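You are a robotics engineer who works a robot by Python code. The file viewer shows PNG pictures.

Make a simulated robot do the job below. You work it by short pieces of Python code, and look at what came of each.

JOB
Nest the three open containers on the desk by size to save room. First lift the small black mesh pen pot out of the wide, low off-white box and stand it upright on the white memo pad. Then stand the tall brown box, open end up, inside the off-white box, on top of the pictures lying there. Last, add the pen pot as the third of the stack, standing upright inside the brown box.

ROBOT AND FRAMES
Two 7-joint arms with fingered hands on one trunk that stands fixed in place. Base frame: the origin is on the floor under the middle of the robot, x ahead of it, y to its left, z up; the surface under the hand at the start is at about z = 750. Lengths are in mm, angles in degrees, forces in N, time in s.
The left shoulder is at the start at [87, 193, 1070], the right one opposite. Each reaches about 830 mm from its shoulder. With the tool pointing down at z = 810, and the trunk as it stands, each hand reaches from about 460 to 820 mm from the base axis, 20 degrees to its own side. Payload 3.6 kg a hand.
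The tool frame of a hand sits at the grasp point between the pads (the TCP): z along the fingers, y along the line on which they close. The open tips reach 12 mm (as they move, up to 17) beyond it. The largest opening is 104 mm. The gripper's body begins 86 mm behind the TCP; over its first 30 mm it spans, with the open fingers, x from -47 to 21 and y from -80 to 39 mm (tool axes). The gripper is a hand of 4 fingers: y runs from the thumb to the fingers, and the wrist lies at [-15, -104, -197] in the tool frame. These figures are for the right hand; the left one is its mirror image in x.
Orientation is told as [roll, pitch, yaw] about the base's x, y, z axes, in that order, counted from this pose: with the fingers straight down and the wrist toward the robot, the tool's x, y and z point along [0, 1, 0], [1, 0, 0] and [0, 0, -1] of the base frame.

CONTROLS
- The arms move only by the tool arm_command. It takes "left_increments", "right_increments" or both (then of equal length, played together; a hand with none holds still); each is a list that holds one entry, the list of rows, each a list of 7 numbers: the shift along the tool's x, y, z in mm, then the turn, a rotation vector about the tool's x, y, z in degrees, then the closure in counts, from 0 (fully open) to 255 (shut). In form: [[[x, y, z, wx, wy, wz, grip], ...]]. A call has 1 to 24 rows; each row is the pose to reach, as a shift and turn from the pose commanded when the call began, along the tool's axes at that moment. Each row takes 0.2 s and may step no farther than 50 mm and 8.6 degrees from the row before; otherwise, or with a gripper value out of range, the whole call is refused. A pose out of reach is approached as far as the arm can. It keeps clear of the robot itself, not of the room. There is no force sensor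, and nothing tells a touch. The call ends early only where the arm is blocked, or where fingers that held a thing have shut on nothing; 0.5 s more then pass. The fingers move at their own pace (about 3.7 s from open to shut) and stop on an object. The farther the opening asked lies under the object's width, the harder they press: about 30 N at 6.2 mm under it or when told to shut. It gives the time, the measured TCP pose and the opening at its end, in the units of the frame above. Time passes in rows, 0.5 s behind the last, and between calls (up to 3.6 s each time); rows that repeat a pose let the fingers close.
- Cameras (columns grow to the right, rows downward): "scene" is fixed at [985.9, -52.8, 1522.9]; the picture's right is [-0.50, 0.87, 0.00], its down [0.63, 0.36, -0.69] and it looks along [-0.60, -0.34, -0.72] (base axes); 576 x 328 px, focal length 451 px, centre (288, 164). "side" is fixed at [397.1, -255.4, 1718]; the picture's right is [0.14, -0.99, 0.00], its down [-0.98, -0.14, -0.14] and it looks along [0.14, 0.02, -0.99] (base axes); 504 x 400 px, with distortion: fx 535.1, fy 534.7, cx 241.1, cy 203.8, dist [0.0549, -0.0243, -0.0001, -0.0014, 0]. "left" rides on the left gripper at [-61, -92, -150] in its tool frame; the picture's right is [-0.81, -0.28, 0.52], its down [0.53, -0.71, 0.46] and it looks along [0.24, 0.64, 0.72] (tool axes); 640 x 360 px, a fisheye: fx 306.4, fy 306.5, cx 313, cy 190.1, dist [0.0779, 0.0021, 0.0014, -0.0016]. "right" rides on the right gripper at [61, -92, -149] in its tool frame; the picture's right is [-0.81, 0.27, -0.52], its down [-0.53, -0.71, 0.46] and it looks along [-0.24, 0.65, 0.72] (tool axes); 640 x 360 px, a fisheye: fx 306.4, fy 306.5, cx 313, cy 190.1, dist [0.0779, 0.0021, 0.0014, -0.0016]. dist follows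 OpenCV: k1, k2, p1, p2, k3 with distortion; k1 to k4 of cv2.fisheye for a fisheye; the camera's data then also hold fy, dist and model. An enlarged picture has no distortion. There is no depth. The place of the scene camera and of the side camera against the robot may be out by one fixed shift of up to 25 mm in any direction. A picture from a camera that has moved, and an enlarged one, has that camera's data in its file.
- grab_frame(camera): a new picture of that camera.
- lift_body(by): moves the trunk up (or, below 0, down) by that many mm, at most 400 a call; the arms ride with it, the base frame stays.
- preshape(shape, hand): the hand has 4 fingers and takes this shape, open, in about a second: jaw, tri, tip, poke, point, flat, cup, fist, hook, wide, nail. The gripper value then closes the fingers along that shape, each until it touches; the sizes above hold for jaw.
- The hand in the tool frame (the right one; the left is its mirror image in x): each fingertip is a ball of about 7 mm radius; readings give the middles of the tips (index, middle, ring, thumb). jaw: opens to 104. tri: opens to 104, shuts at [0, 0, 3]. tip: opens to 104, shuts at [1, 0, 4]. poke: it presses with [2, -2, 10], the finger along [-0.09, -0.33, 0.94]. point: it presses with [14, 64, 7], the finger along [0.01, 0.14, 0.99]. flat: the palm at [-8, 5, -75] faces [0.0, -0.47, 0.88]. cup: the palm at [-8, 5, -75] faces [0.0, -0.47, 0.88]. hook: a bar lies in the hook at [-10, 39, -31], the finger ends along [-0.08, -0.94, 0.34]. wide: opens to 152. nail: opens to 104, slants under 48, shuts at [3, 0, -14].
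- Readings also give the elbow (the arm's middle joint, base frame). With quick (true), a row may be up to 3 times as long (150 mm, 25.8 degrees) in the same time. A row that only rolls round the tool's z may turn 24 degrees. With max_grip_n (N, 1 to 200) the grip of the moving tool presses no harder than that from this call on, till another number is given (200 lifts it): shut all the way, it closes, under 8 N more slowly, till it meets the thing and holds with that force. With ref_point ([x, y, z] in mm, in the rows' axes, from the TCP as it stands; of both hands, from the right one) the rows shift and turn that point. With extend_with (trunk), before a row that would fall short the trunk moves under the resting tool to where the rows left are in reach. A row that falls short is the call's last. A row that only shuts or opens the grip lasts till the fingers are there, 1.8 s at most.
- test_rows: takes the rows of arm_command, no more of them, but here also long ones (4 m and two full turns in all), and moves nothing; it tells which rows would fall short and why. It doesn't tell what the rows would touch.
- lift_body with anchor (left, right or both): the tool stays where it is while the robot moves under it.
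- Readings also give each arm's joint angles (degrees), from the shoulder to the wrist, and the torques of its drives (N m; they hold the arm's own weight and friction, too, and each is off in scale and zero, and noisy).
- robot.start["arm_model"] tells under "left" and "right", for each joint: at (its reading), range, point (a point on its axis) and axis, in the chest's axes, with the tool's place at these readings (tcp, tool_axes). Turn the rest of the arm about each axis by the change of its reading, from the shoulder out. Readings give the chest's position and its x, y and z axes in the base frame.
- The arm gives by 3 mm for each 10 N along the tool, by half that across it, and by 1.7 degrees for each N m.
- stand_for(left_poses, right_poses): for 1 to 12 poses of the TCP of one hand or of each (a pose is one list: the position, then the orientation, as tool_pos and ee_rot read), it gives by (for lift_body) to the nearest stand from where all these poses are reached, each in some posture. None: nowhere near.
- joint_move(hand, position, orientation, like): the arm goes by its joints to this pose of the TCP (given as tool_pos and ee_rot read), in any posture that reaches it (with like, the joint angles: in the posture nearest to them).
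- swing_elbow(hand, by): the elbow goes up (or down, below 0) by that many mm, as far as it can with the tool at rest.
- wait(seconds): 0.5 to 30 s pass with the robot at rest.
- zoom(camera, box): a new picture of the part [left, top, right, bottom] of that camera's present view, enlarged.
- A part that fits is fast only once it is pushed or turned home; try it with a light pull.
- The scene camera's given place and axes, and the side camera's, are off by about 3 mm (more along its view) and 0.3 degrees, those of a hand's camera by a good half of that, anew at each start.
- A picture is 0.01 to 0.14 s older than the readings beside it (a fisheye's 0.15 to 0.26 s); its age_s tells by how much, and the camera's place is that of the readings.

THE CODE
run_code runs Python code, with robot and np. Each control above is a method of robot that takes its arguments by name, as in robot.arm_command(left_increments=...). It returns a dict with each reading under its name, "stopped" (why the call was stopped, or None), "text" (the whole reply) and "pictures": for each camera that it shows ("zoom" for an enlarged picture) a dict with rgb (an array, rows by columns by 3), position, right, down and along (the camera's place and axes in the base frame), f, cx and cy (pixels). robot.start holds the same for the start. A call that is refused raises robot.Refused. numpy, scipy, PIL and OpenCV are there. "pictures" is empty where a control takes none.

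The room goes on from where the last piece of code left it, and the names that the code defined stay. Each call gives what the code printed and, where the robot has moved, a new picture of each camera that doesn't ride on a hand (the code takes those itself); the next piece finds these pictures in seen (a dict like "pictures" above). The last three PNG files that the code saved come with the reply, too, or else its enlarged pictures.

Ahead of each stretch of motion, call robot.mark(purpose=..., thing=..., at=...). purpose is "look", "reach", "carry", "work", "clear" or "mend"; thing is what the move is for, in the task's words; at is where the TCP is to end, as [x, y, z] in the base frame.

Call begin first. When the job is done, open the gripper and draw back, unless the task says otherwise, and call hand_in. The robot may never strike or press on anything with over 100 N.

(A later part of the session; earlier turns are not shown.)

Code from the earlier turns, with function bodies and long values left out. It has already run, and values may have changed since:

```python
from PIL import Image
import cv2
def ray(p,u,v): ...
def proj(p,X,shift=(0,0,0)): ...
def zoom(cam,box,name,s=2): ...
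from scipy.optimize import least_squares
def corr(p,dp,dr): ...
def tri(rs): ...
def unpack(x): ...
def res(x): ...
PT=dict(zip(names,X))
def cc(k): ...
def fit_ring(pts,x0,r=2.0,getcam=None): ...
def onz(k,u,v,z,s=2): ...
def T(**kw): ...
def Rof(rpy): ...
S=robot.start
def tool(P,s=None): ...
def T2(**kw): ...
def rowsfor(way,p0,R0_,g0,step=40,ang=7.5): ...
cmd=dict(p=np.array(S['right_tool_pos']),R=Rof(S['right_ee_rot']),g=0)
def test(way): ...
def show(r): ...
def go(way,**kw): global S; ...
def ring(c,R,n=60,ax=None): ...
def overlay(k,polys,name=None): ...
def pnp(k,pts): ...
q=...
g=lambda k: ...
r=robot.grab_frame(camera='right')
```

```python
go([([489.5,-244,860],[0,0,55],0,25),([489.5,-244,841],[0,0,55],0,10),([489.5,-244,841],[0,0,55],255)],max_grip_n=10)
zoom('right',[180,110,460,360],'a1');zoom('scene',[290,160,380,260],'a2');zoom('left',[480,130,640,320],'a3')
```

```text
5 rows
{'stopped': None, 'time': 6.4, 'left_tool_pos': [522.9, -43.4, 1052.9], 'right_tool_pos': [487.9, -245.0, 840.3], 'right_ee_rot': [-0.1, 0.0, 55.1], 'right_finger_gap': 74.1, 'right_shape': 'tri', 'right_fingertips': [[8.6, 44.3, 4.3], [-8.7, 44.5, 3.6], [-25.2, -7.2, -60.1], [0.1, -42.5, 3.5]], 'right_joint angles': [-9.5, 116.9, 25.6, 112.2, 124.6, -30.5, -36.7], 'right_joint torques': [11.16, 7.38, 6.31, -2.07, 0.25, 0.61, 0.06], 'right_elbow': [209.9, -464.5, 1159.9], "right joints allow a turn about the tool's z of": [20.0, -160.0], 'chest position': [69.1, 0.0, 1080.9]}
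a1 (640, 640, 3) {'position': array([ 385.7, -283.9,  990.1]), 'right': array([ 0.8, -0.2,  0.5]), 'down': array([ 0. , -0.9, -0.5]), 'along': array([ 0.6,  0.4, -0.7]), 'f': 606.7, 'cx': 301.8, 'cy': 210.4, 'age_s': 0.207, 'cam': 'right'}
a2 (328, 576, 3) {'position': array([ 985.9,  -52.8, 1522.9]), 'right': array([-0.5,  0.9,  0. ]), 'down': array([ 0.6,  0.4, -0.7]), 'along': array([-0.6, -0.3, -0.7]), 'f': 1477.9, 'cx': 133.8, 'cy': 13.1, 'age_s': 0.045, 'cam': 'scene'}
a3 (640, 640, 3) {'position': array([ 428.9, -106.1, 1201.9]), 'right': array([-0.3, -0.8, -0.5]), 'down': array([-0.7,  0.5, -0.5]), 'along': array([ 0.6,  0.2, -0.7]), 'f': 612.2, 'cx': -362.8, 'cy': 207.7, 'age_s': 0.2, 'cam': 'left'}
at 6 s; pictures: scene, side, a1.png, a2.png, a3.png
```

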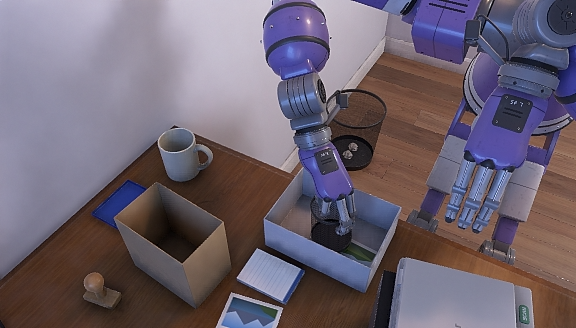

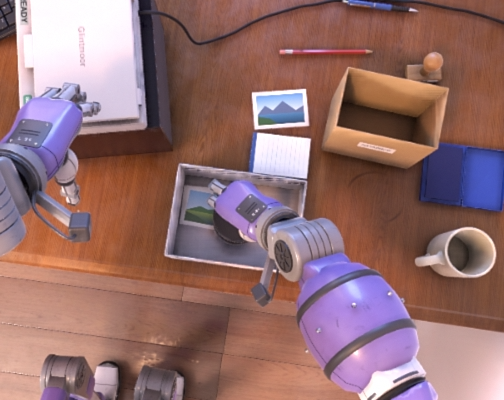

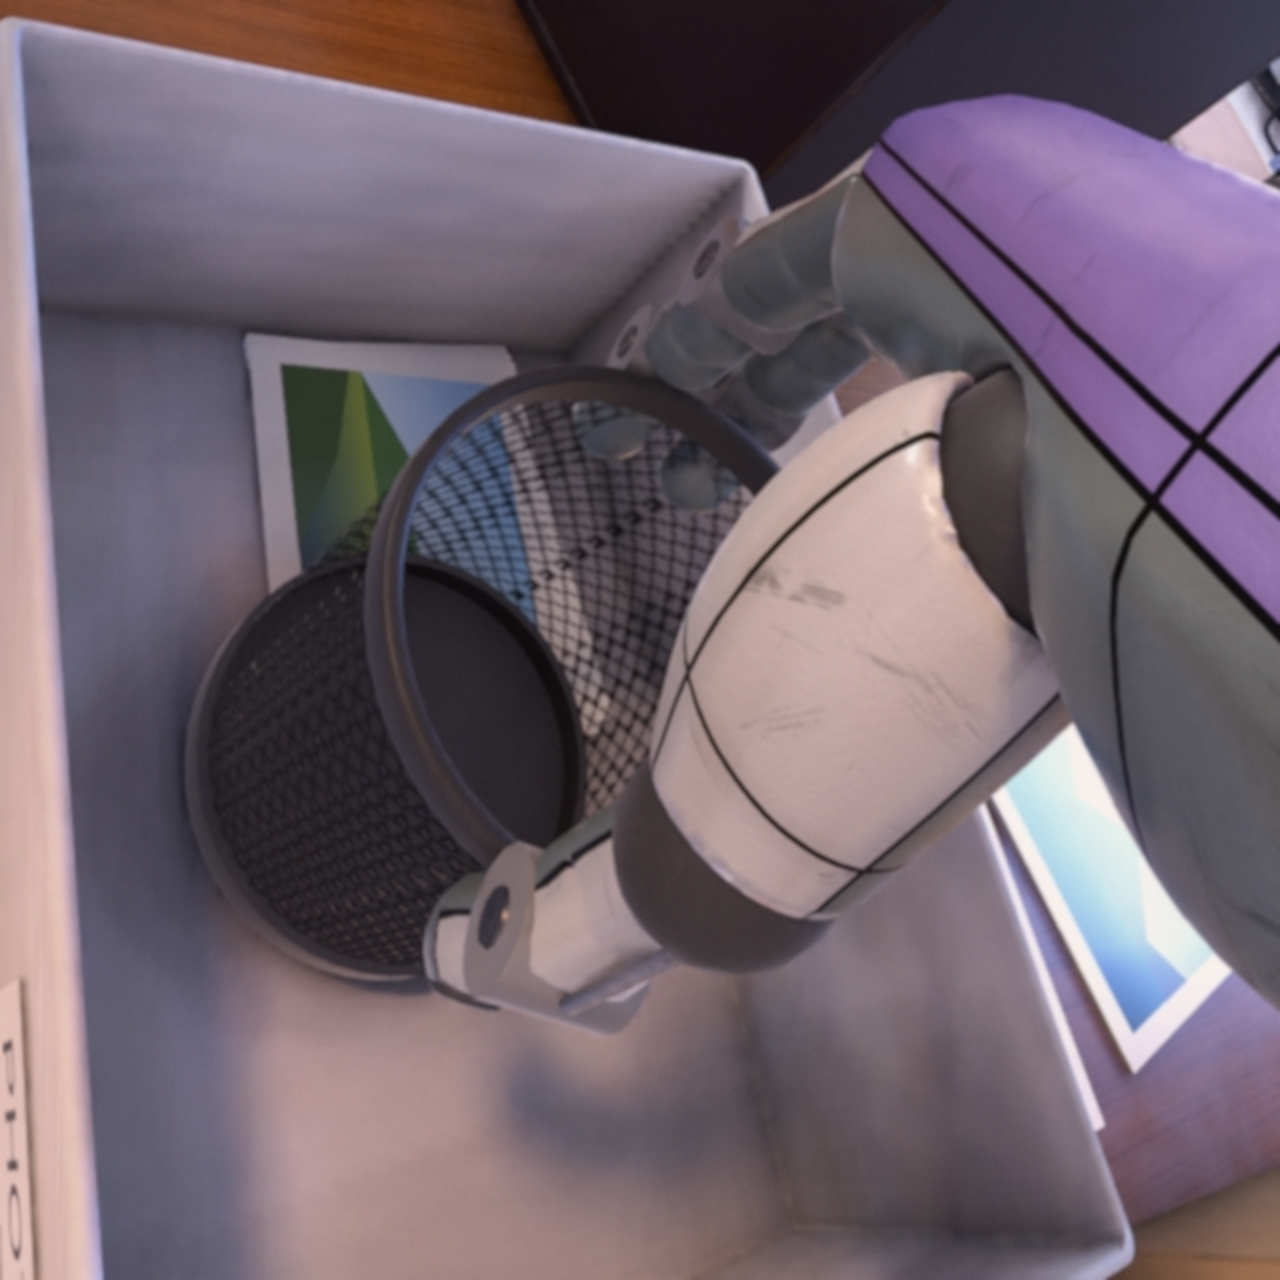

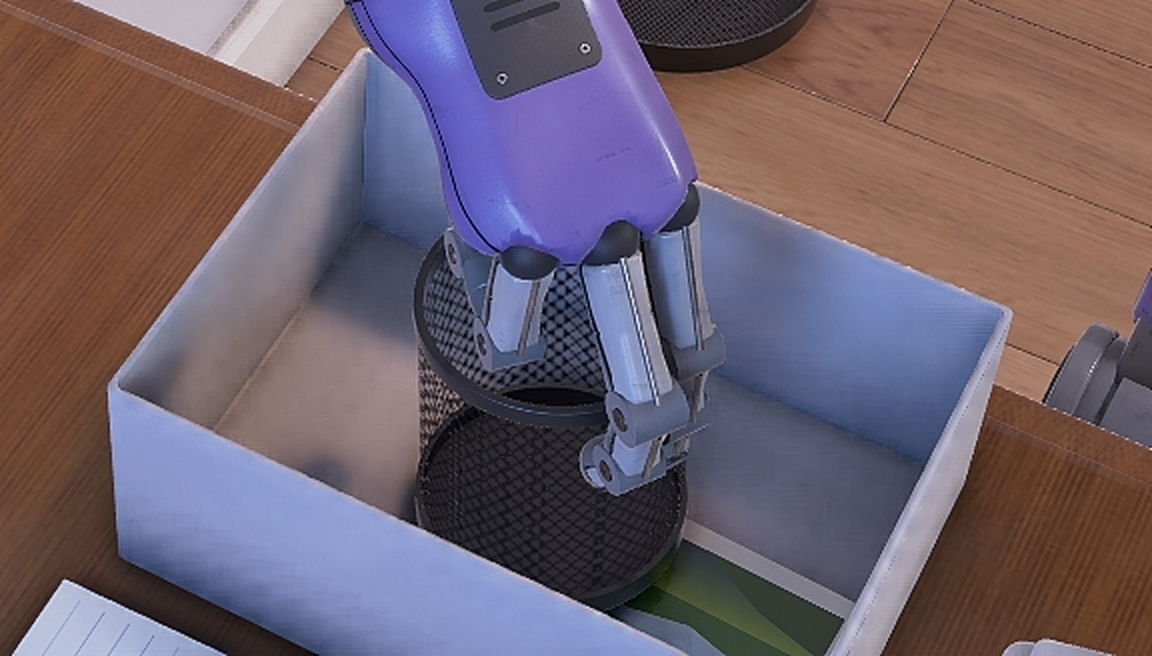

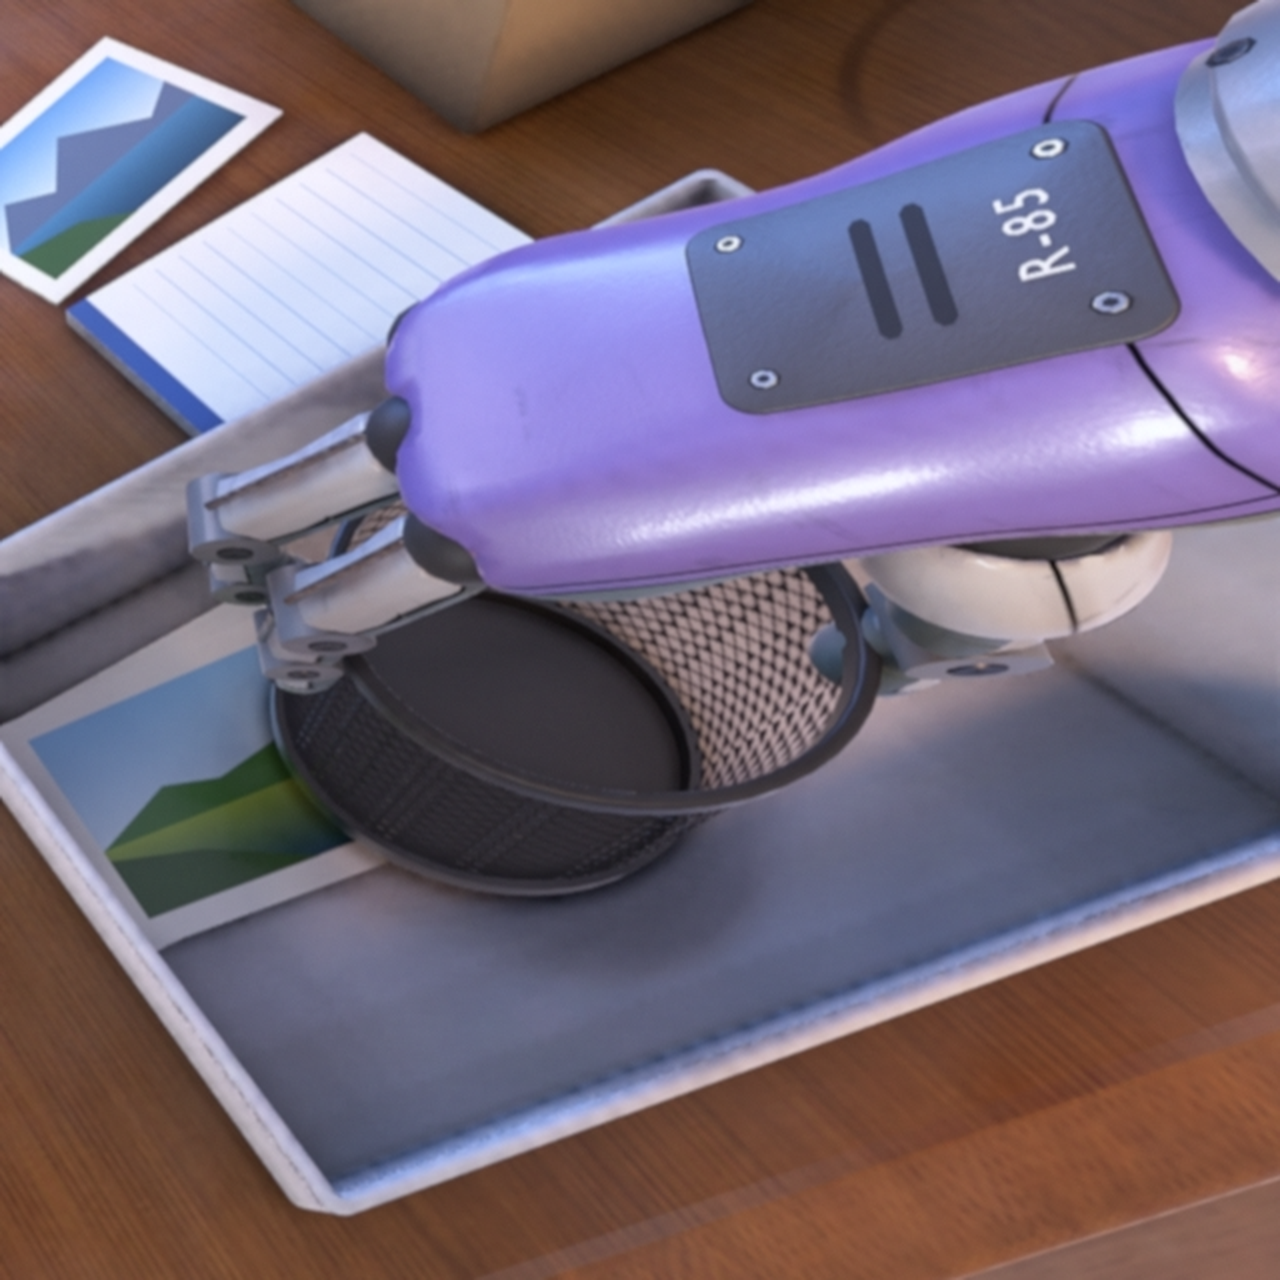

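```python
robot.mark(purpose='carry',thing='small black mesh pen pot',at=[622,-303,844])
Y=[0,0,55]
go([([489.5,-244,853],Y,255),([489.5,-244,880],Y,255),([492,-245,915],Y,255),([503,-250,942],Y,255),([530,-262,952],Y,255),([595,-291,952],Y,255),([617,-301,942],Y,255),([622,-303,920],Y,255),([622,-303,885],Y,255),([622,-303,864],Y,255)])
zoom('right',[180,110,460,360],'a1');zoom('scene',[215,210,325,320],'a2');zoom('left',[480,90,640,230],'a3')
```

```text
11 rows
{'stopped': None, 'time': 9.1, 'left_tool_pos': [522.9, -43.5, 1053.0], 'right_tool_pos': [622.3, -303.2, 865.8], 'right_ee_rot': [-0.1, 0.0, 55.1], 'right_finger_gap': 74.5, 'right_shape': 'tri', 'right_fingertips': [[8.6, 44.3, 4.3], [-8.7, 44.5, 3.6], [-24.7, -4.5, -65.2], [0.1, -42.5, 3.5]], 'right_joint angles': [-34.9, 129.1, 51.0, 68.8, 143.7, -51.1, -60.3], 'right_joint torques': [16.77, 2.82, 5.54, -2.96, 0.41, 0.5, 0.14], 'right_elbow': [294.3, -423.1, 1129.4], "right joints allow a turn about the tool's z of": [40.0, -30.0], 'chest position': [69.0, -0.1, 1081.2]}
a1 (640, 640, 3) {'position': array([ 519.1, -341.6, 1013.9]), 'right': array([ 0.8, -0.2,  0.5]), 'down': array([ 0. , -0.9, -0.5]), 'along': array([ 0.6,  0.4, -0.7]), 'f': 606.7, 'cx': 301.8, 'cy': 210.4, 'age_s': 0.219, 'cam': 'right'}
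a2 (328, 576, 3) {'position': array([ 985.9,  -52.8, 1522.9]), 'right': array([-0.5,  0.9,  0. ]), 'down': array([ 0.6,  0.4, -0.7]), 'along': array([-0.6, -0.3, -0.7]), 'f': 1343.6, 'cx': 341.7, 'cy': -137.2, 'age_s': 0.023, 'cam': 'scene'}
a3 (640, 640, 3) {'position': array([ 428.8, -106.2, 1202. ]), 'right': array([-0.3, -0.8, -0.5]), 'down': array([-0.7,  0.5, -0.5]), 'along': array([ 0.6,  0.2, -0.7]), 'f': 641.5, 'cx': -379.6, 'cy': 415.7, 'age_s': 0.212, 'cam': 'left'}
at 9 s; pictures: scene, side, a1.png, a2.png, a3.png
```

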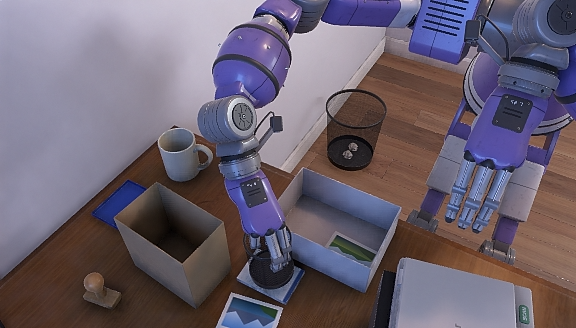

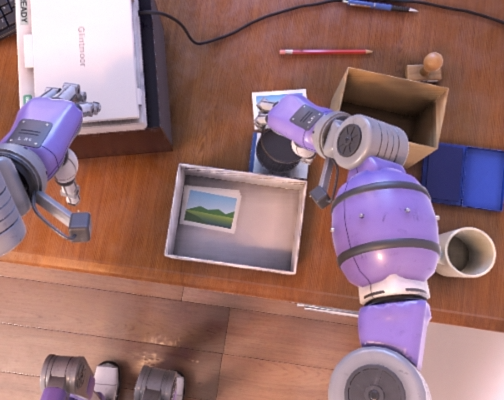

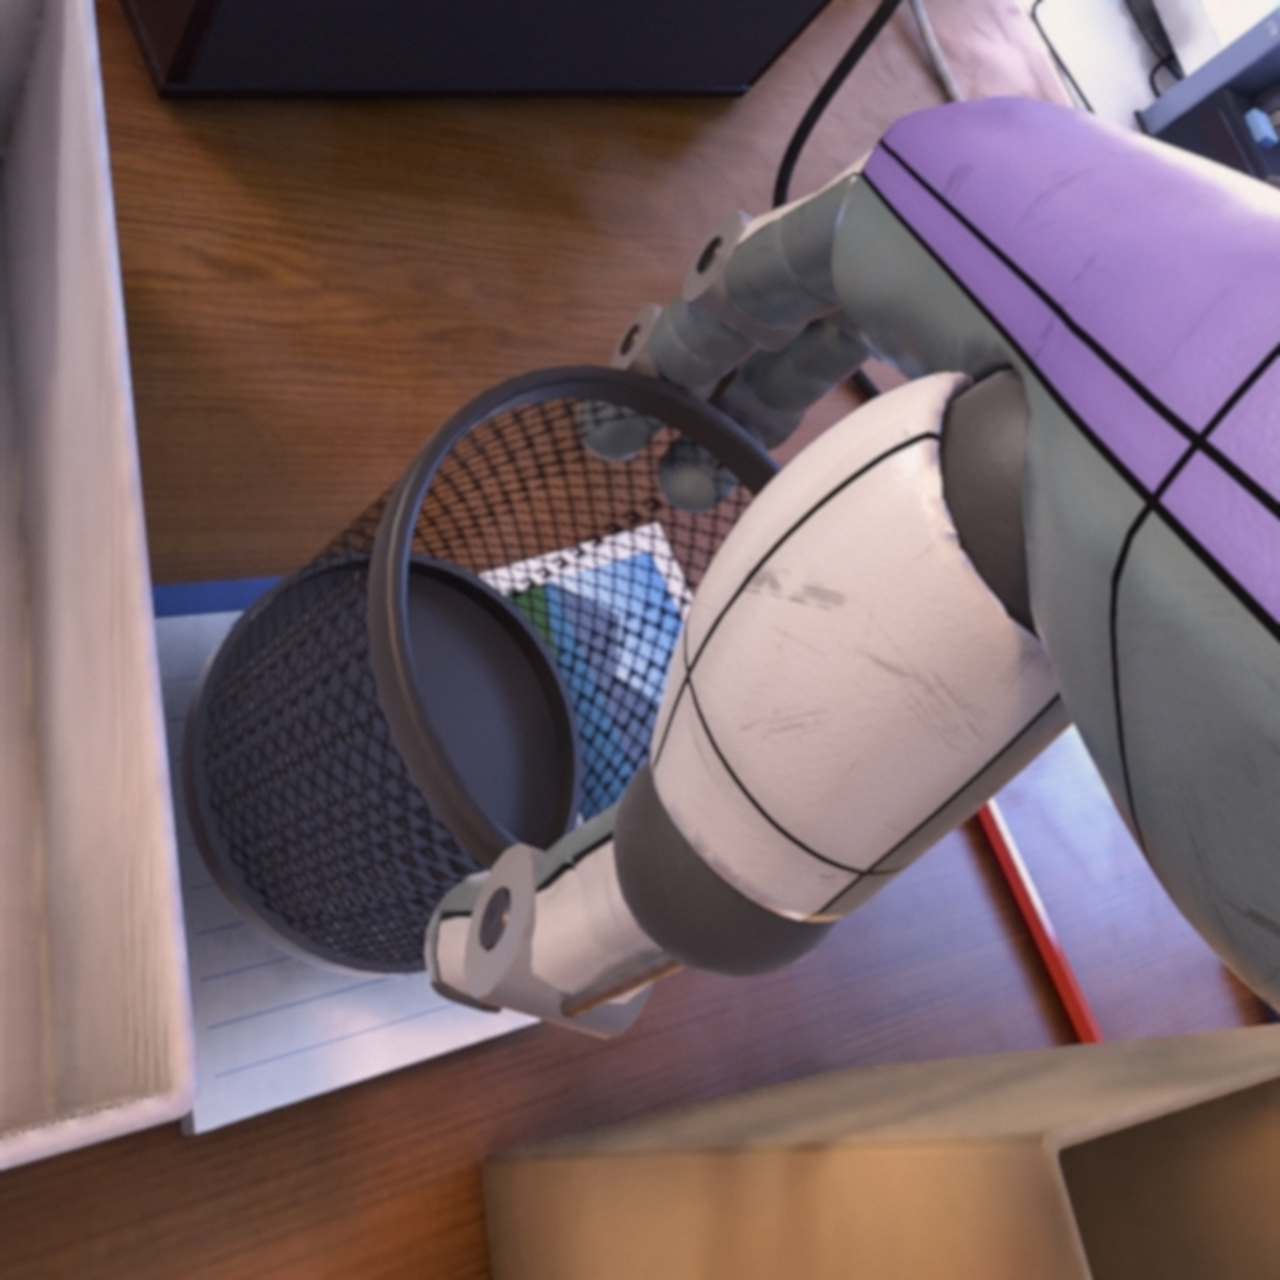

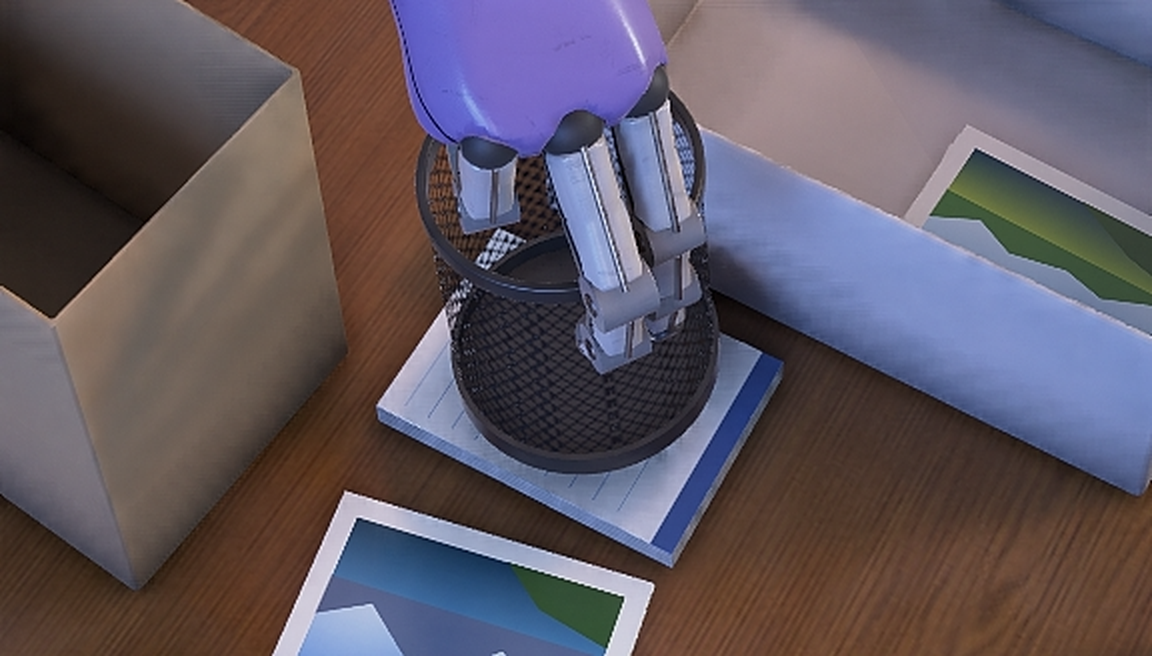

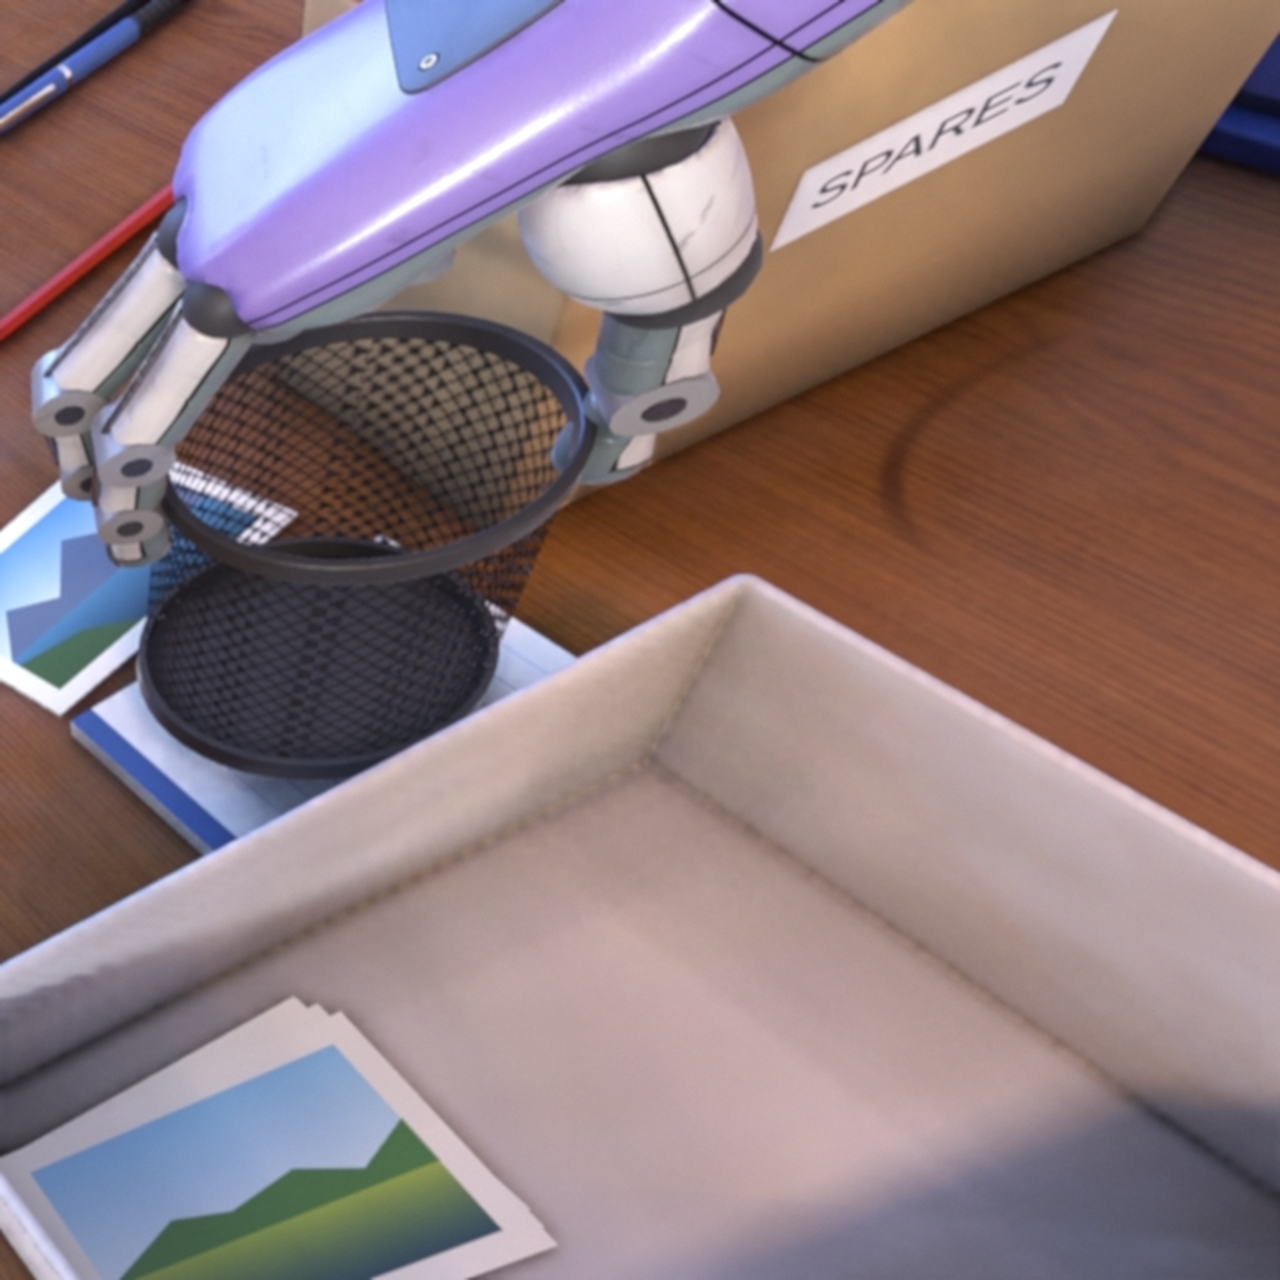

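```python
print('top',fit_ring(dict(a2=[(415,185),(707,165),(540,303)],a3=[(420,310),(597,425),(350,586),(210,555)]),[622,-303,874,39]))
print('bot',fit_ring(dict(a2=[(449,350),(720,345),(585,474)],a3=[(136,665),(310,781),(503,640),(330,537)]),[622,-303,780,39]))
print('pics',[onz('a3',u,v,756) for u,v in[(294,996),(343,1012),(557,1245)]])
```

```text
top (array([ 624.9, -302.4,  875.6,   39.3]), array([ 0.1, -0.1, -0.2,  0.3, -0.3,  0.5, -0.1]))
bot (array([ 624.2, -300.3,  785.5,   41.4]), array([-0.3, -0.1, -0.3,  0.8, -0.6, -0.5, -0.9]))
pics [array([ 550. , -237.1,  756. ]), array([ 540.5, -243.2,  756. ]), array([ 471.1, -239.2,  756. ])]
at 9 s; pictures: none, as the robot has not moved
```

```python
go([([620.5,-304,852],Y,255),([620.5,-304,846],Y,255),([620.5,-304,842.5],Y,255)])
robot.mark(purpose='clear',thing='small black mesh pen pot',at=[640,-350,950])
go([([620.5,-304,842.5],Y,0),([620.5,-304,858],Y,0),([621,-305,890],Y,0),([626,-318,925],[0,0,48],0),([640,-350,950],[0,0,34],0)])
zoom('side',[235,110,335,200],'a1');zoom('scene',[215,210,325,320],'a2');zoom('left',[480,90,640,230],'a3')
```

```text
3 rows
{'stopped': None, 'time': 10.1, 'left_tool_pos': [522.6, -43.3, 1053.1], 'right_tool_pos': [620.2, -304.1, 845.8], 'right_ee_rot': [-0.2, 0.1, 55.1], 'right_finger_gap': 74.5, 'right_shape': 'tri', 'right_fingertips': [[8.6, 44.3, 4.3], [-8.7, 44.5, 3.6], [-24.7, -4.5, -65.2], [0.1, -42.5, 3.5]], 'right_joint angles': [-37.4, 128.9, 51.4, 68.7, 143.8, -49.3, -61.7], 'right_joint torques': [14.9, 3.17, 5.28, -3.26, 0.33, 0.33, 0.0], 'right_elbow': [297.7, -420.9, 1120.7], "right joints allow a turn about the tool's z of": [40.0, -40.0], 'chest position': [71.5, -0.3, 1081.1]}
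6 rows
{'stopped': None, 'time': 13.1, 'left_tool_pos': [522.9, -43.5, 1052.9], 'right_tool_pos': [640.1, -350.0, 950.7], 'right_ee_rot': [0.2, -0.4, 34.2], 'right_finger_gap': 100.8, 'right_shape': 'tri', 'right_fingertips': [[9.4, 58.0, 2.6], [-8.7, 58.9, 4.1], [-25.4, -7.2, -54.8], [0.8, -59.6, 1.0]], 'right_joint angles': [-21.7, 128.3, 45.0, 67.1, 137.3, -51.5, -37.4], 'right_joint torques': [14.78, 6.47, 5.22, -3.42, 0.24, 0.62, 0.01], 'right_elbow': [273.8, -427.5, 1170.2], "right joints allow a turn about the tool's z of": [120.0, -30.0], 'chest position': [71.7, -0.5, 1081.0]}
a1 (396, 504, 3) {'position': array([ 397.1, -255.4, 1718. ]), 'right': array([ 0.1, -1. ,  0. ]), 'down': array([-1. , -0.1, -0.1]), 'along': array([ 0.1,  0. , -1. ]), 'f': 2355.6, 'cx': 58.7, 'cy': 412.3, 'age_s': 0.042, 'cam': 'side'}
a2 (328, 576, 3) {'position': array([ 985.9,  -52.8, 1522.9]), 'right': array([-0.5,  0.9,  0. ]), 'down': array([ 0.6,  0.4, -0.7]), 'along': array([-0.6, -0.3, -0.7]), 'f': 1343.6, 'cx': 341.7, 'cy': -137.2, 'age_s': 0.024, 'cam': 'scene'}
a3 (640, 640, 3) {'position': array([ 428.9, -106.2, 1201.9]), 'right': array([-0.3, -0.8, -0.5]), 'down': array([-0.7,  0.5, -0.5]), 'along': array([ 0.6,  0.2, -0.7]), 'f': 641.5, 'cx': -379.6, 'cy': 415.7, 'age_s': 0.213, 'cam': 'left'}
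at 13 s; pictures: scene, side, a1.png, a2.png, a3.png
```

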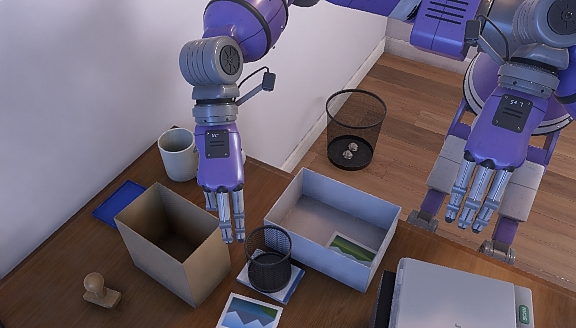

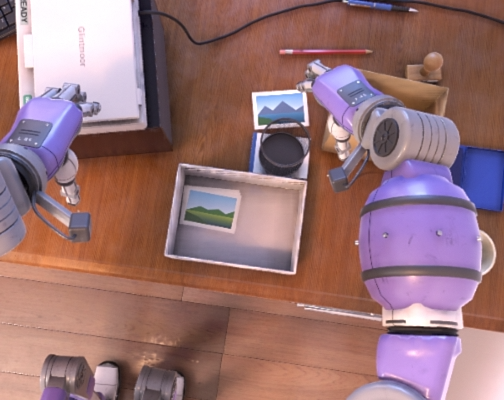

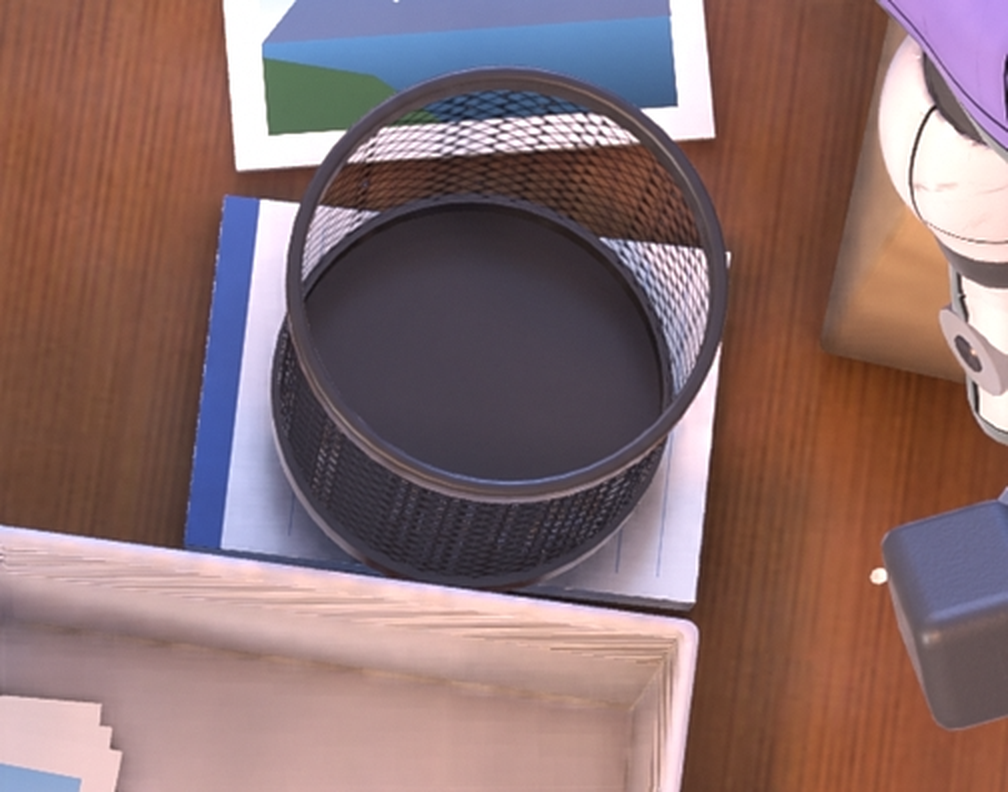

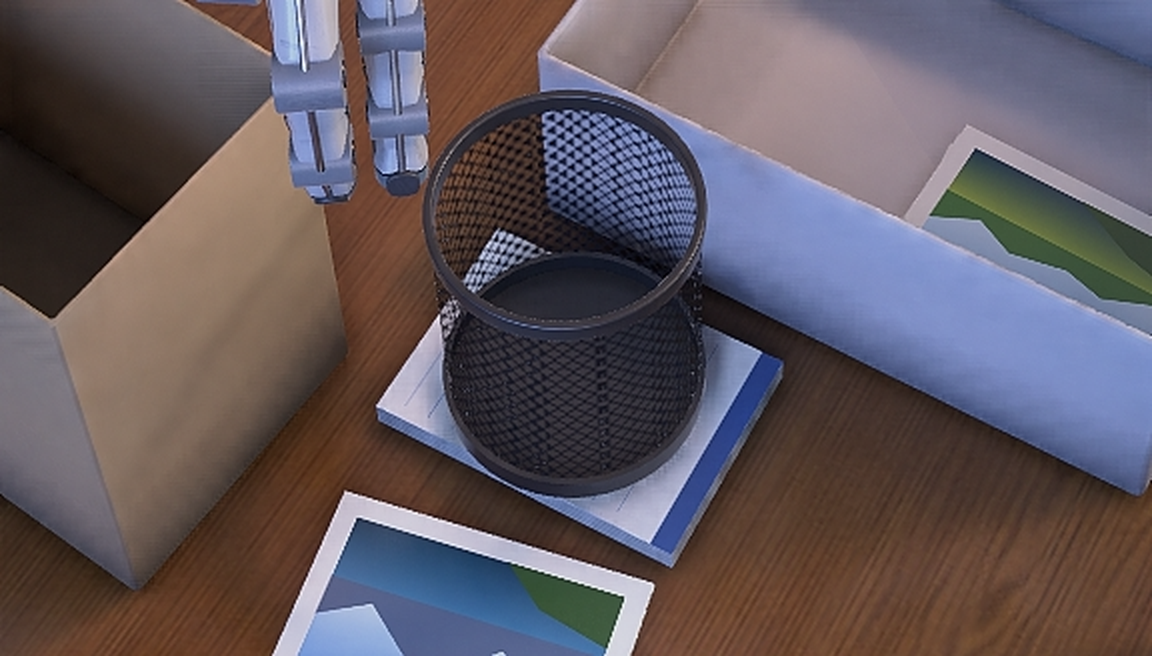

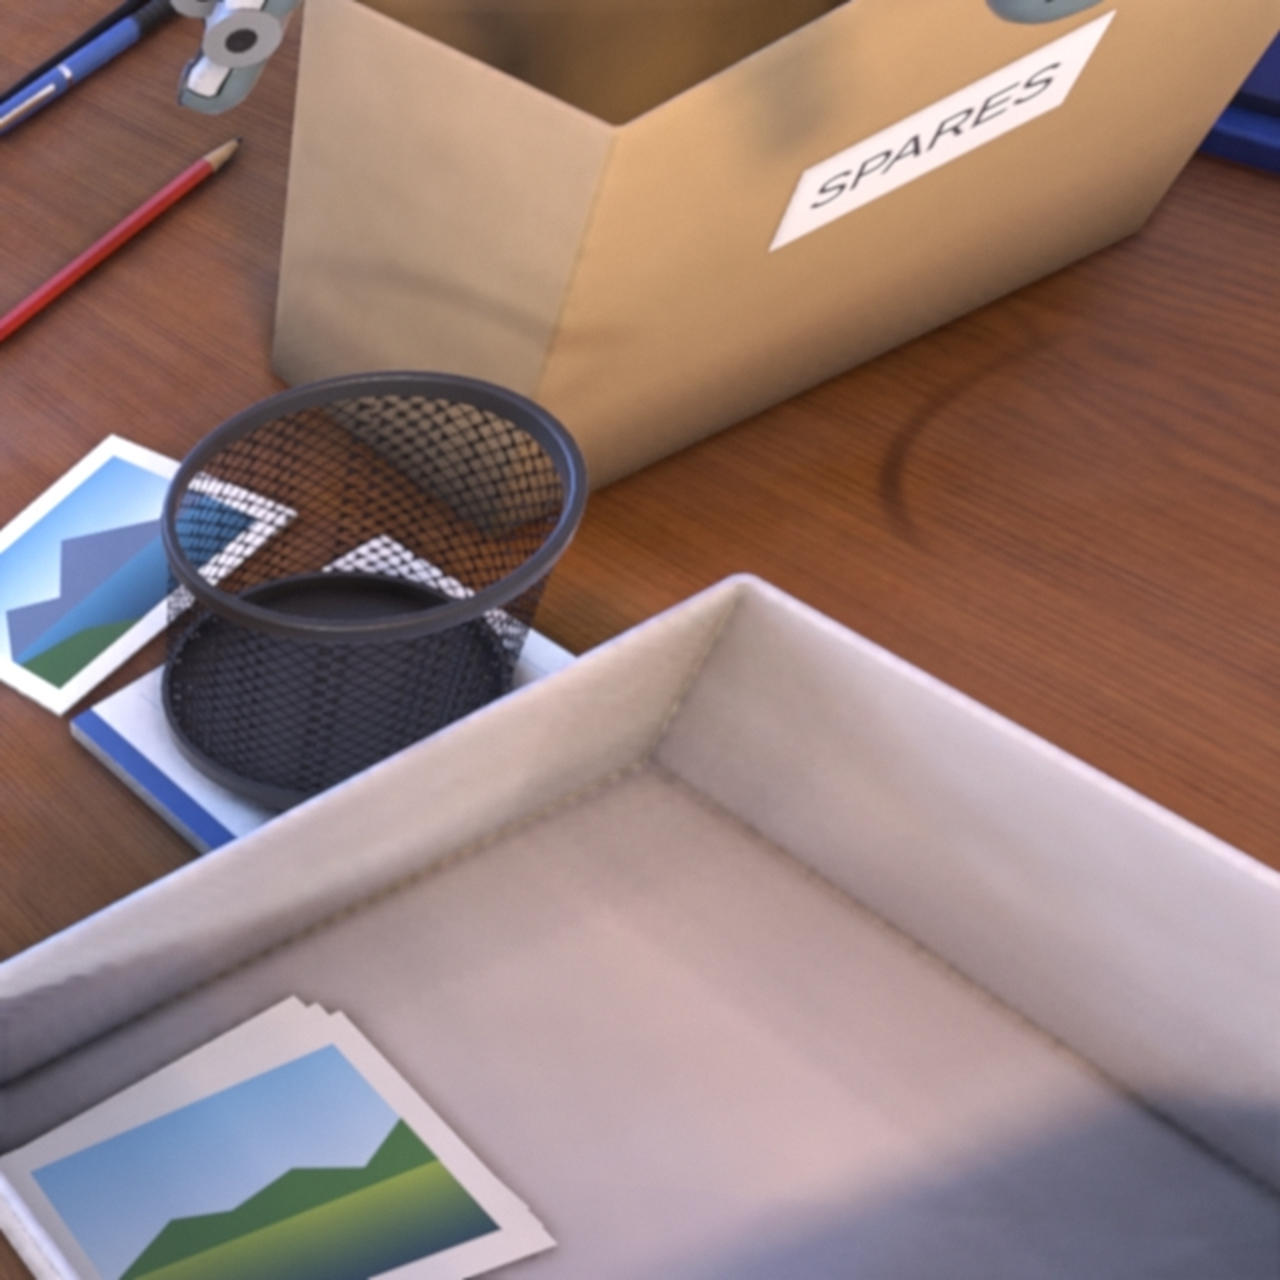

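```python
POT,e=fit_ring(dict(a1=[(286,290),(510,66),(727,280),(510,502)],a2=[(422,210),(708,205),(570,89),(565,338)],a3=[(161,525),(410,370),(589,485),(345,644)]),[622,-303,854,39]);print(POT,e)
robot.mark(purpose='reach',thing='tall brown box',at=[688,-454,885])
r=robot.preshape(shape='wide',hand='right');show(r)
YB=[0,0,-4.8]
go([([680,-438,945],[0,0,2],25),([688.3,-454,925],YB,30,16)])
zoom('right',[160,90,460,360],'a1');zoom('scene',[105,150,240,290],'a2');zoom('left',[490,0,640,110],'a3')
```

```text
[ 622.4 -303.1  854.7   39.4] [-0.4  0.  -0.8 -0.2  0.2 -0.6  0.7  0.1 -0.1  0.7 -0.4  1.2]
{'stopped': None, 'time': 14.0, 'left_tool_pos': [522.8, -43.4, 1053.0], 'right_tool_pos': [640.0, -349.6, 950.6], 'right_ee_rot': [0.1, -0.3, 33.7], 'right_finger_gap': 150.0, 'right_shape': 'wide', 'right_fingertips': [[6.2, 82.1, -14.3], [-10.1, 81.4, -11.0], [-30.7, 74.7, -11.9], [0.1, -83.1, -14.1]], 'right_joint angles': [-21.5, 128.3, 44.7, 67.5, 137.0, -51.1, -36.7], 'right_joint torques': [15.05, 5.59, 5.31, -3.69, 0.27, 0.72, 0.05], 'right_elbow': [269.4, -426.5, 1172.8], 'chest position': [71.7, -0.4, 1081.0]}
7 rows
{'stopped': None, 'time': 15.9, 'left_tool_pos': [522.9, -43.5, 1053.0], 'right_tool_pos': [690.1, -452.8, 925.0], 'right_ee_rot': [0.2, 0.0, -4.8], 'right_finger_gap': 139.2, 'right_shape': 'wide', 'right_fingertips': [[6.6, 74.1, -7.9], [-10.8, 74.9, -7.0], [-27.0, 74.3, -9.5], [-0.2, -75.8, -8.1]], 'right_joint angles': [-26.7, 136.0, 33.2, 50.7, 131.9, -41.4, -4.5], 'right_joint torques': [17.42, 5.16, 3.15, -4.51, -0.08, 0.87, 0.13], 'right_elbow': [303.1, -398.3, 1163.3], "right joints allow a turn about the tool's z of": [60.0, -20.0], 'chest position': [71.7, -0.4, 1081.0]}
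a1 (640, 640, 3) {'position': array([ 602.9, -384.9, 1074.3]), 'right': array([ 0.2, -0.8,  0.5]), 'down': array([-0.8, -0.5, -0.5]), 'along': array([ 0.6, -0.3, -0.7]), 'f': 561.1, 'cx': 327.2, 'cy': 239.1, 'age_s': 0.199, 'cam': 'right'}
a2 (328, 576, 3) {'position': array([ 985.9,  -52.8, 1522.9]), 'right': array([-0.5,  0.9,  0. ]), 'down': array([ 0.6,  0.4, -0.7]), 'along': array([-0.6, -0.3, -0.7]), 'f': 1055.7, 'cx': 558.6, 'cy': 32.8, 'age_s': 0.037, 'cam': 'scene'}
a3 (640, 640, 3) {'position': array([ 428.8, -106.1, 1201.9]), 'right': array([-0.3, -0.8, -0.5]), 'down': array([-0.7,  0.5, -0.5]), 'along': array([ 0.6,  0.2, -0.7]), 'f': 345.4, 'cx': -101.0, 'cy': 740.6, 'age_s': 0.225, 'cam': 'left'}
at 16 s; pictures: scene, side, a1.png, a2.png, a3.png
```

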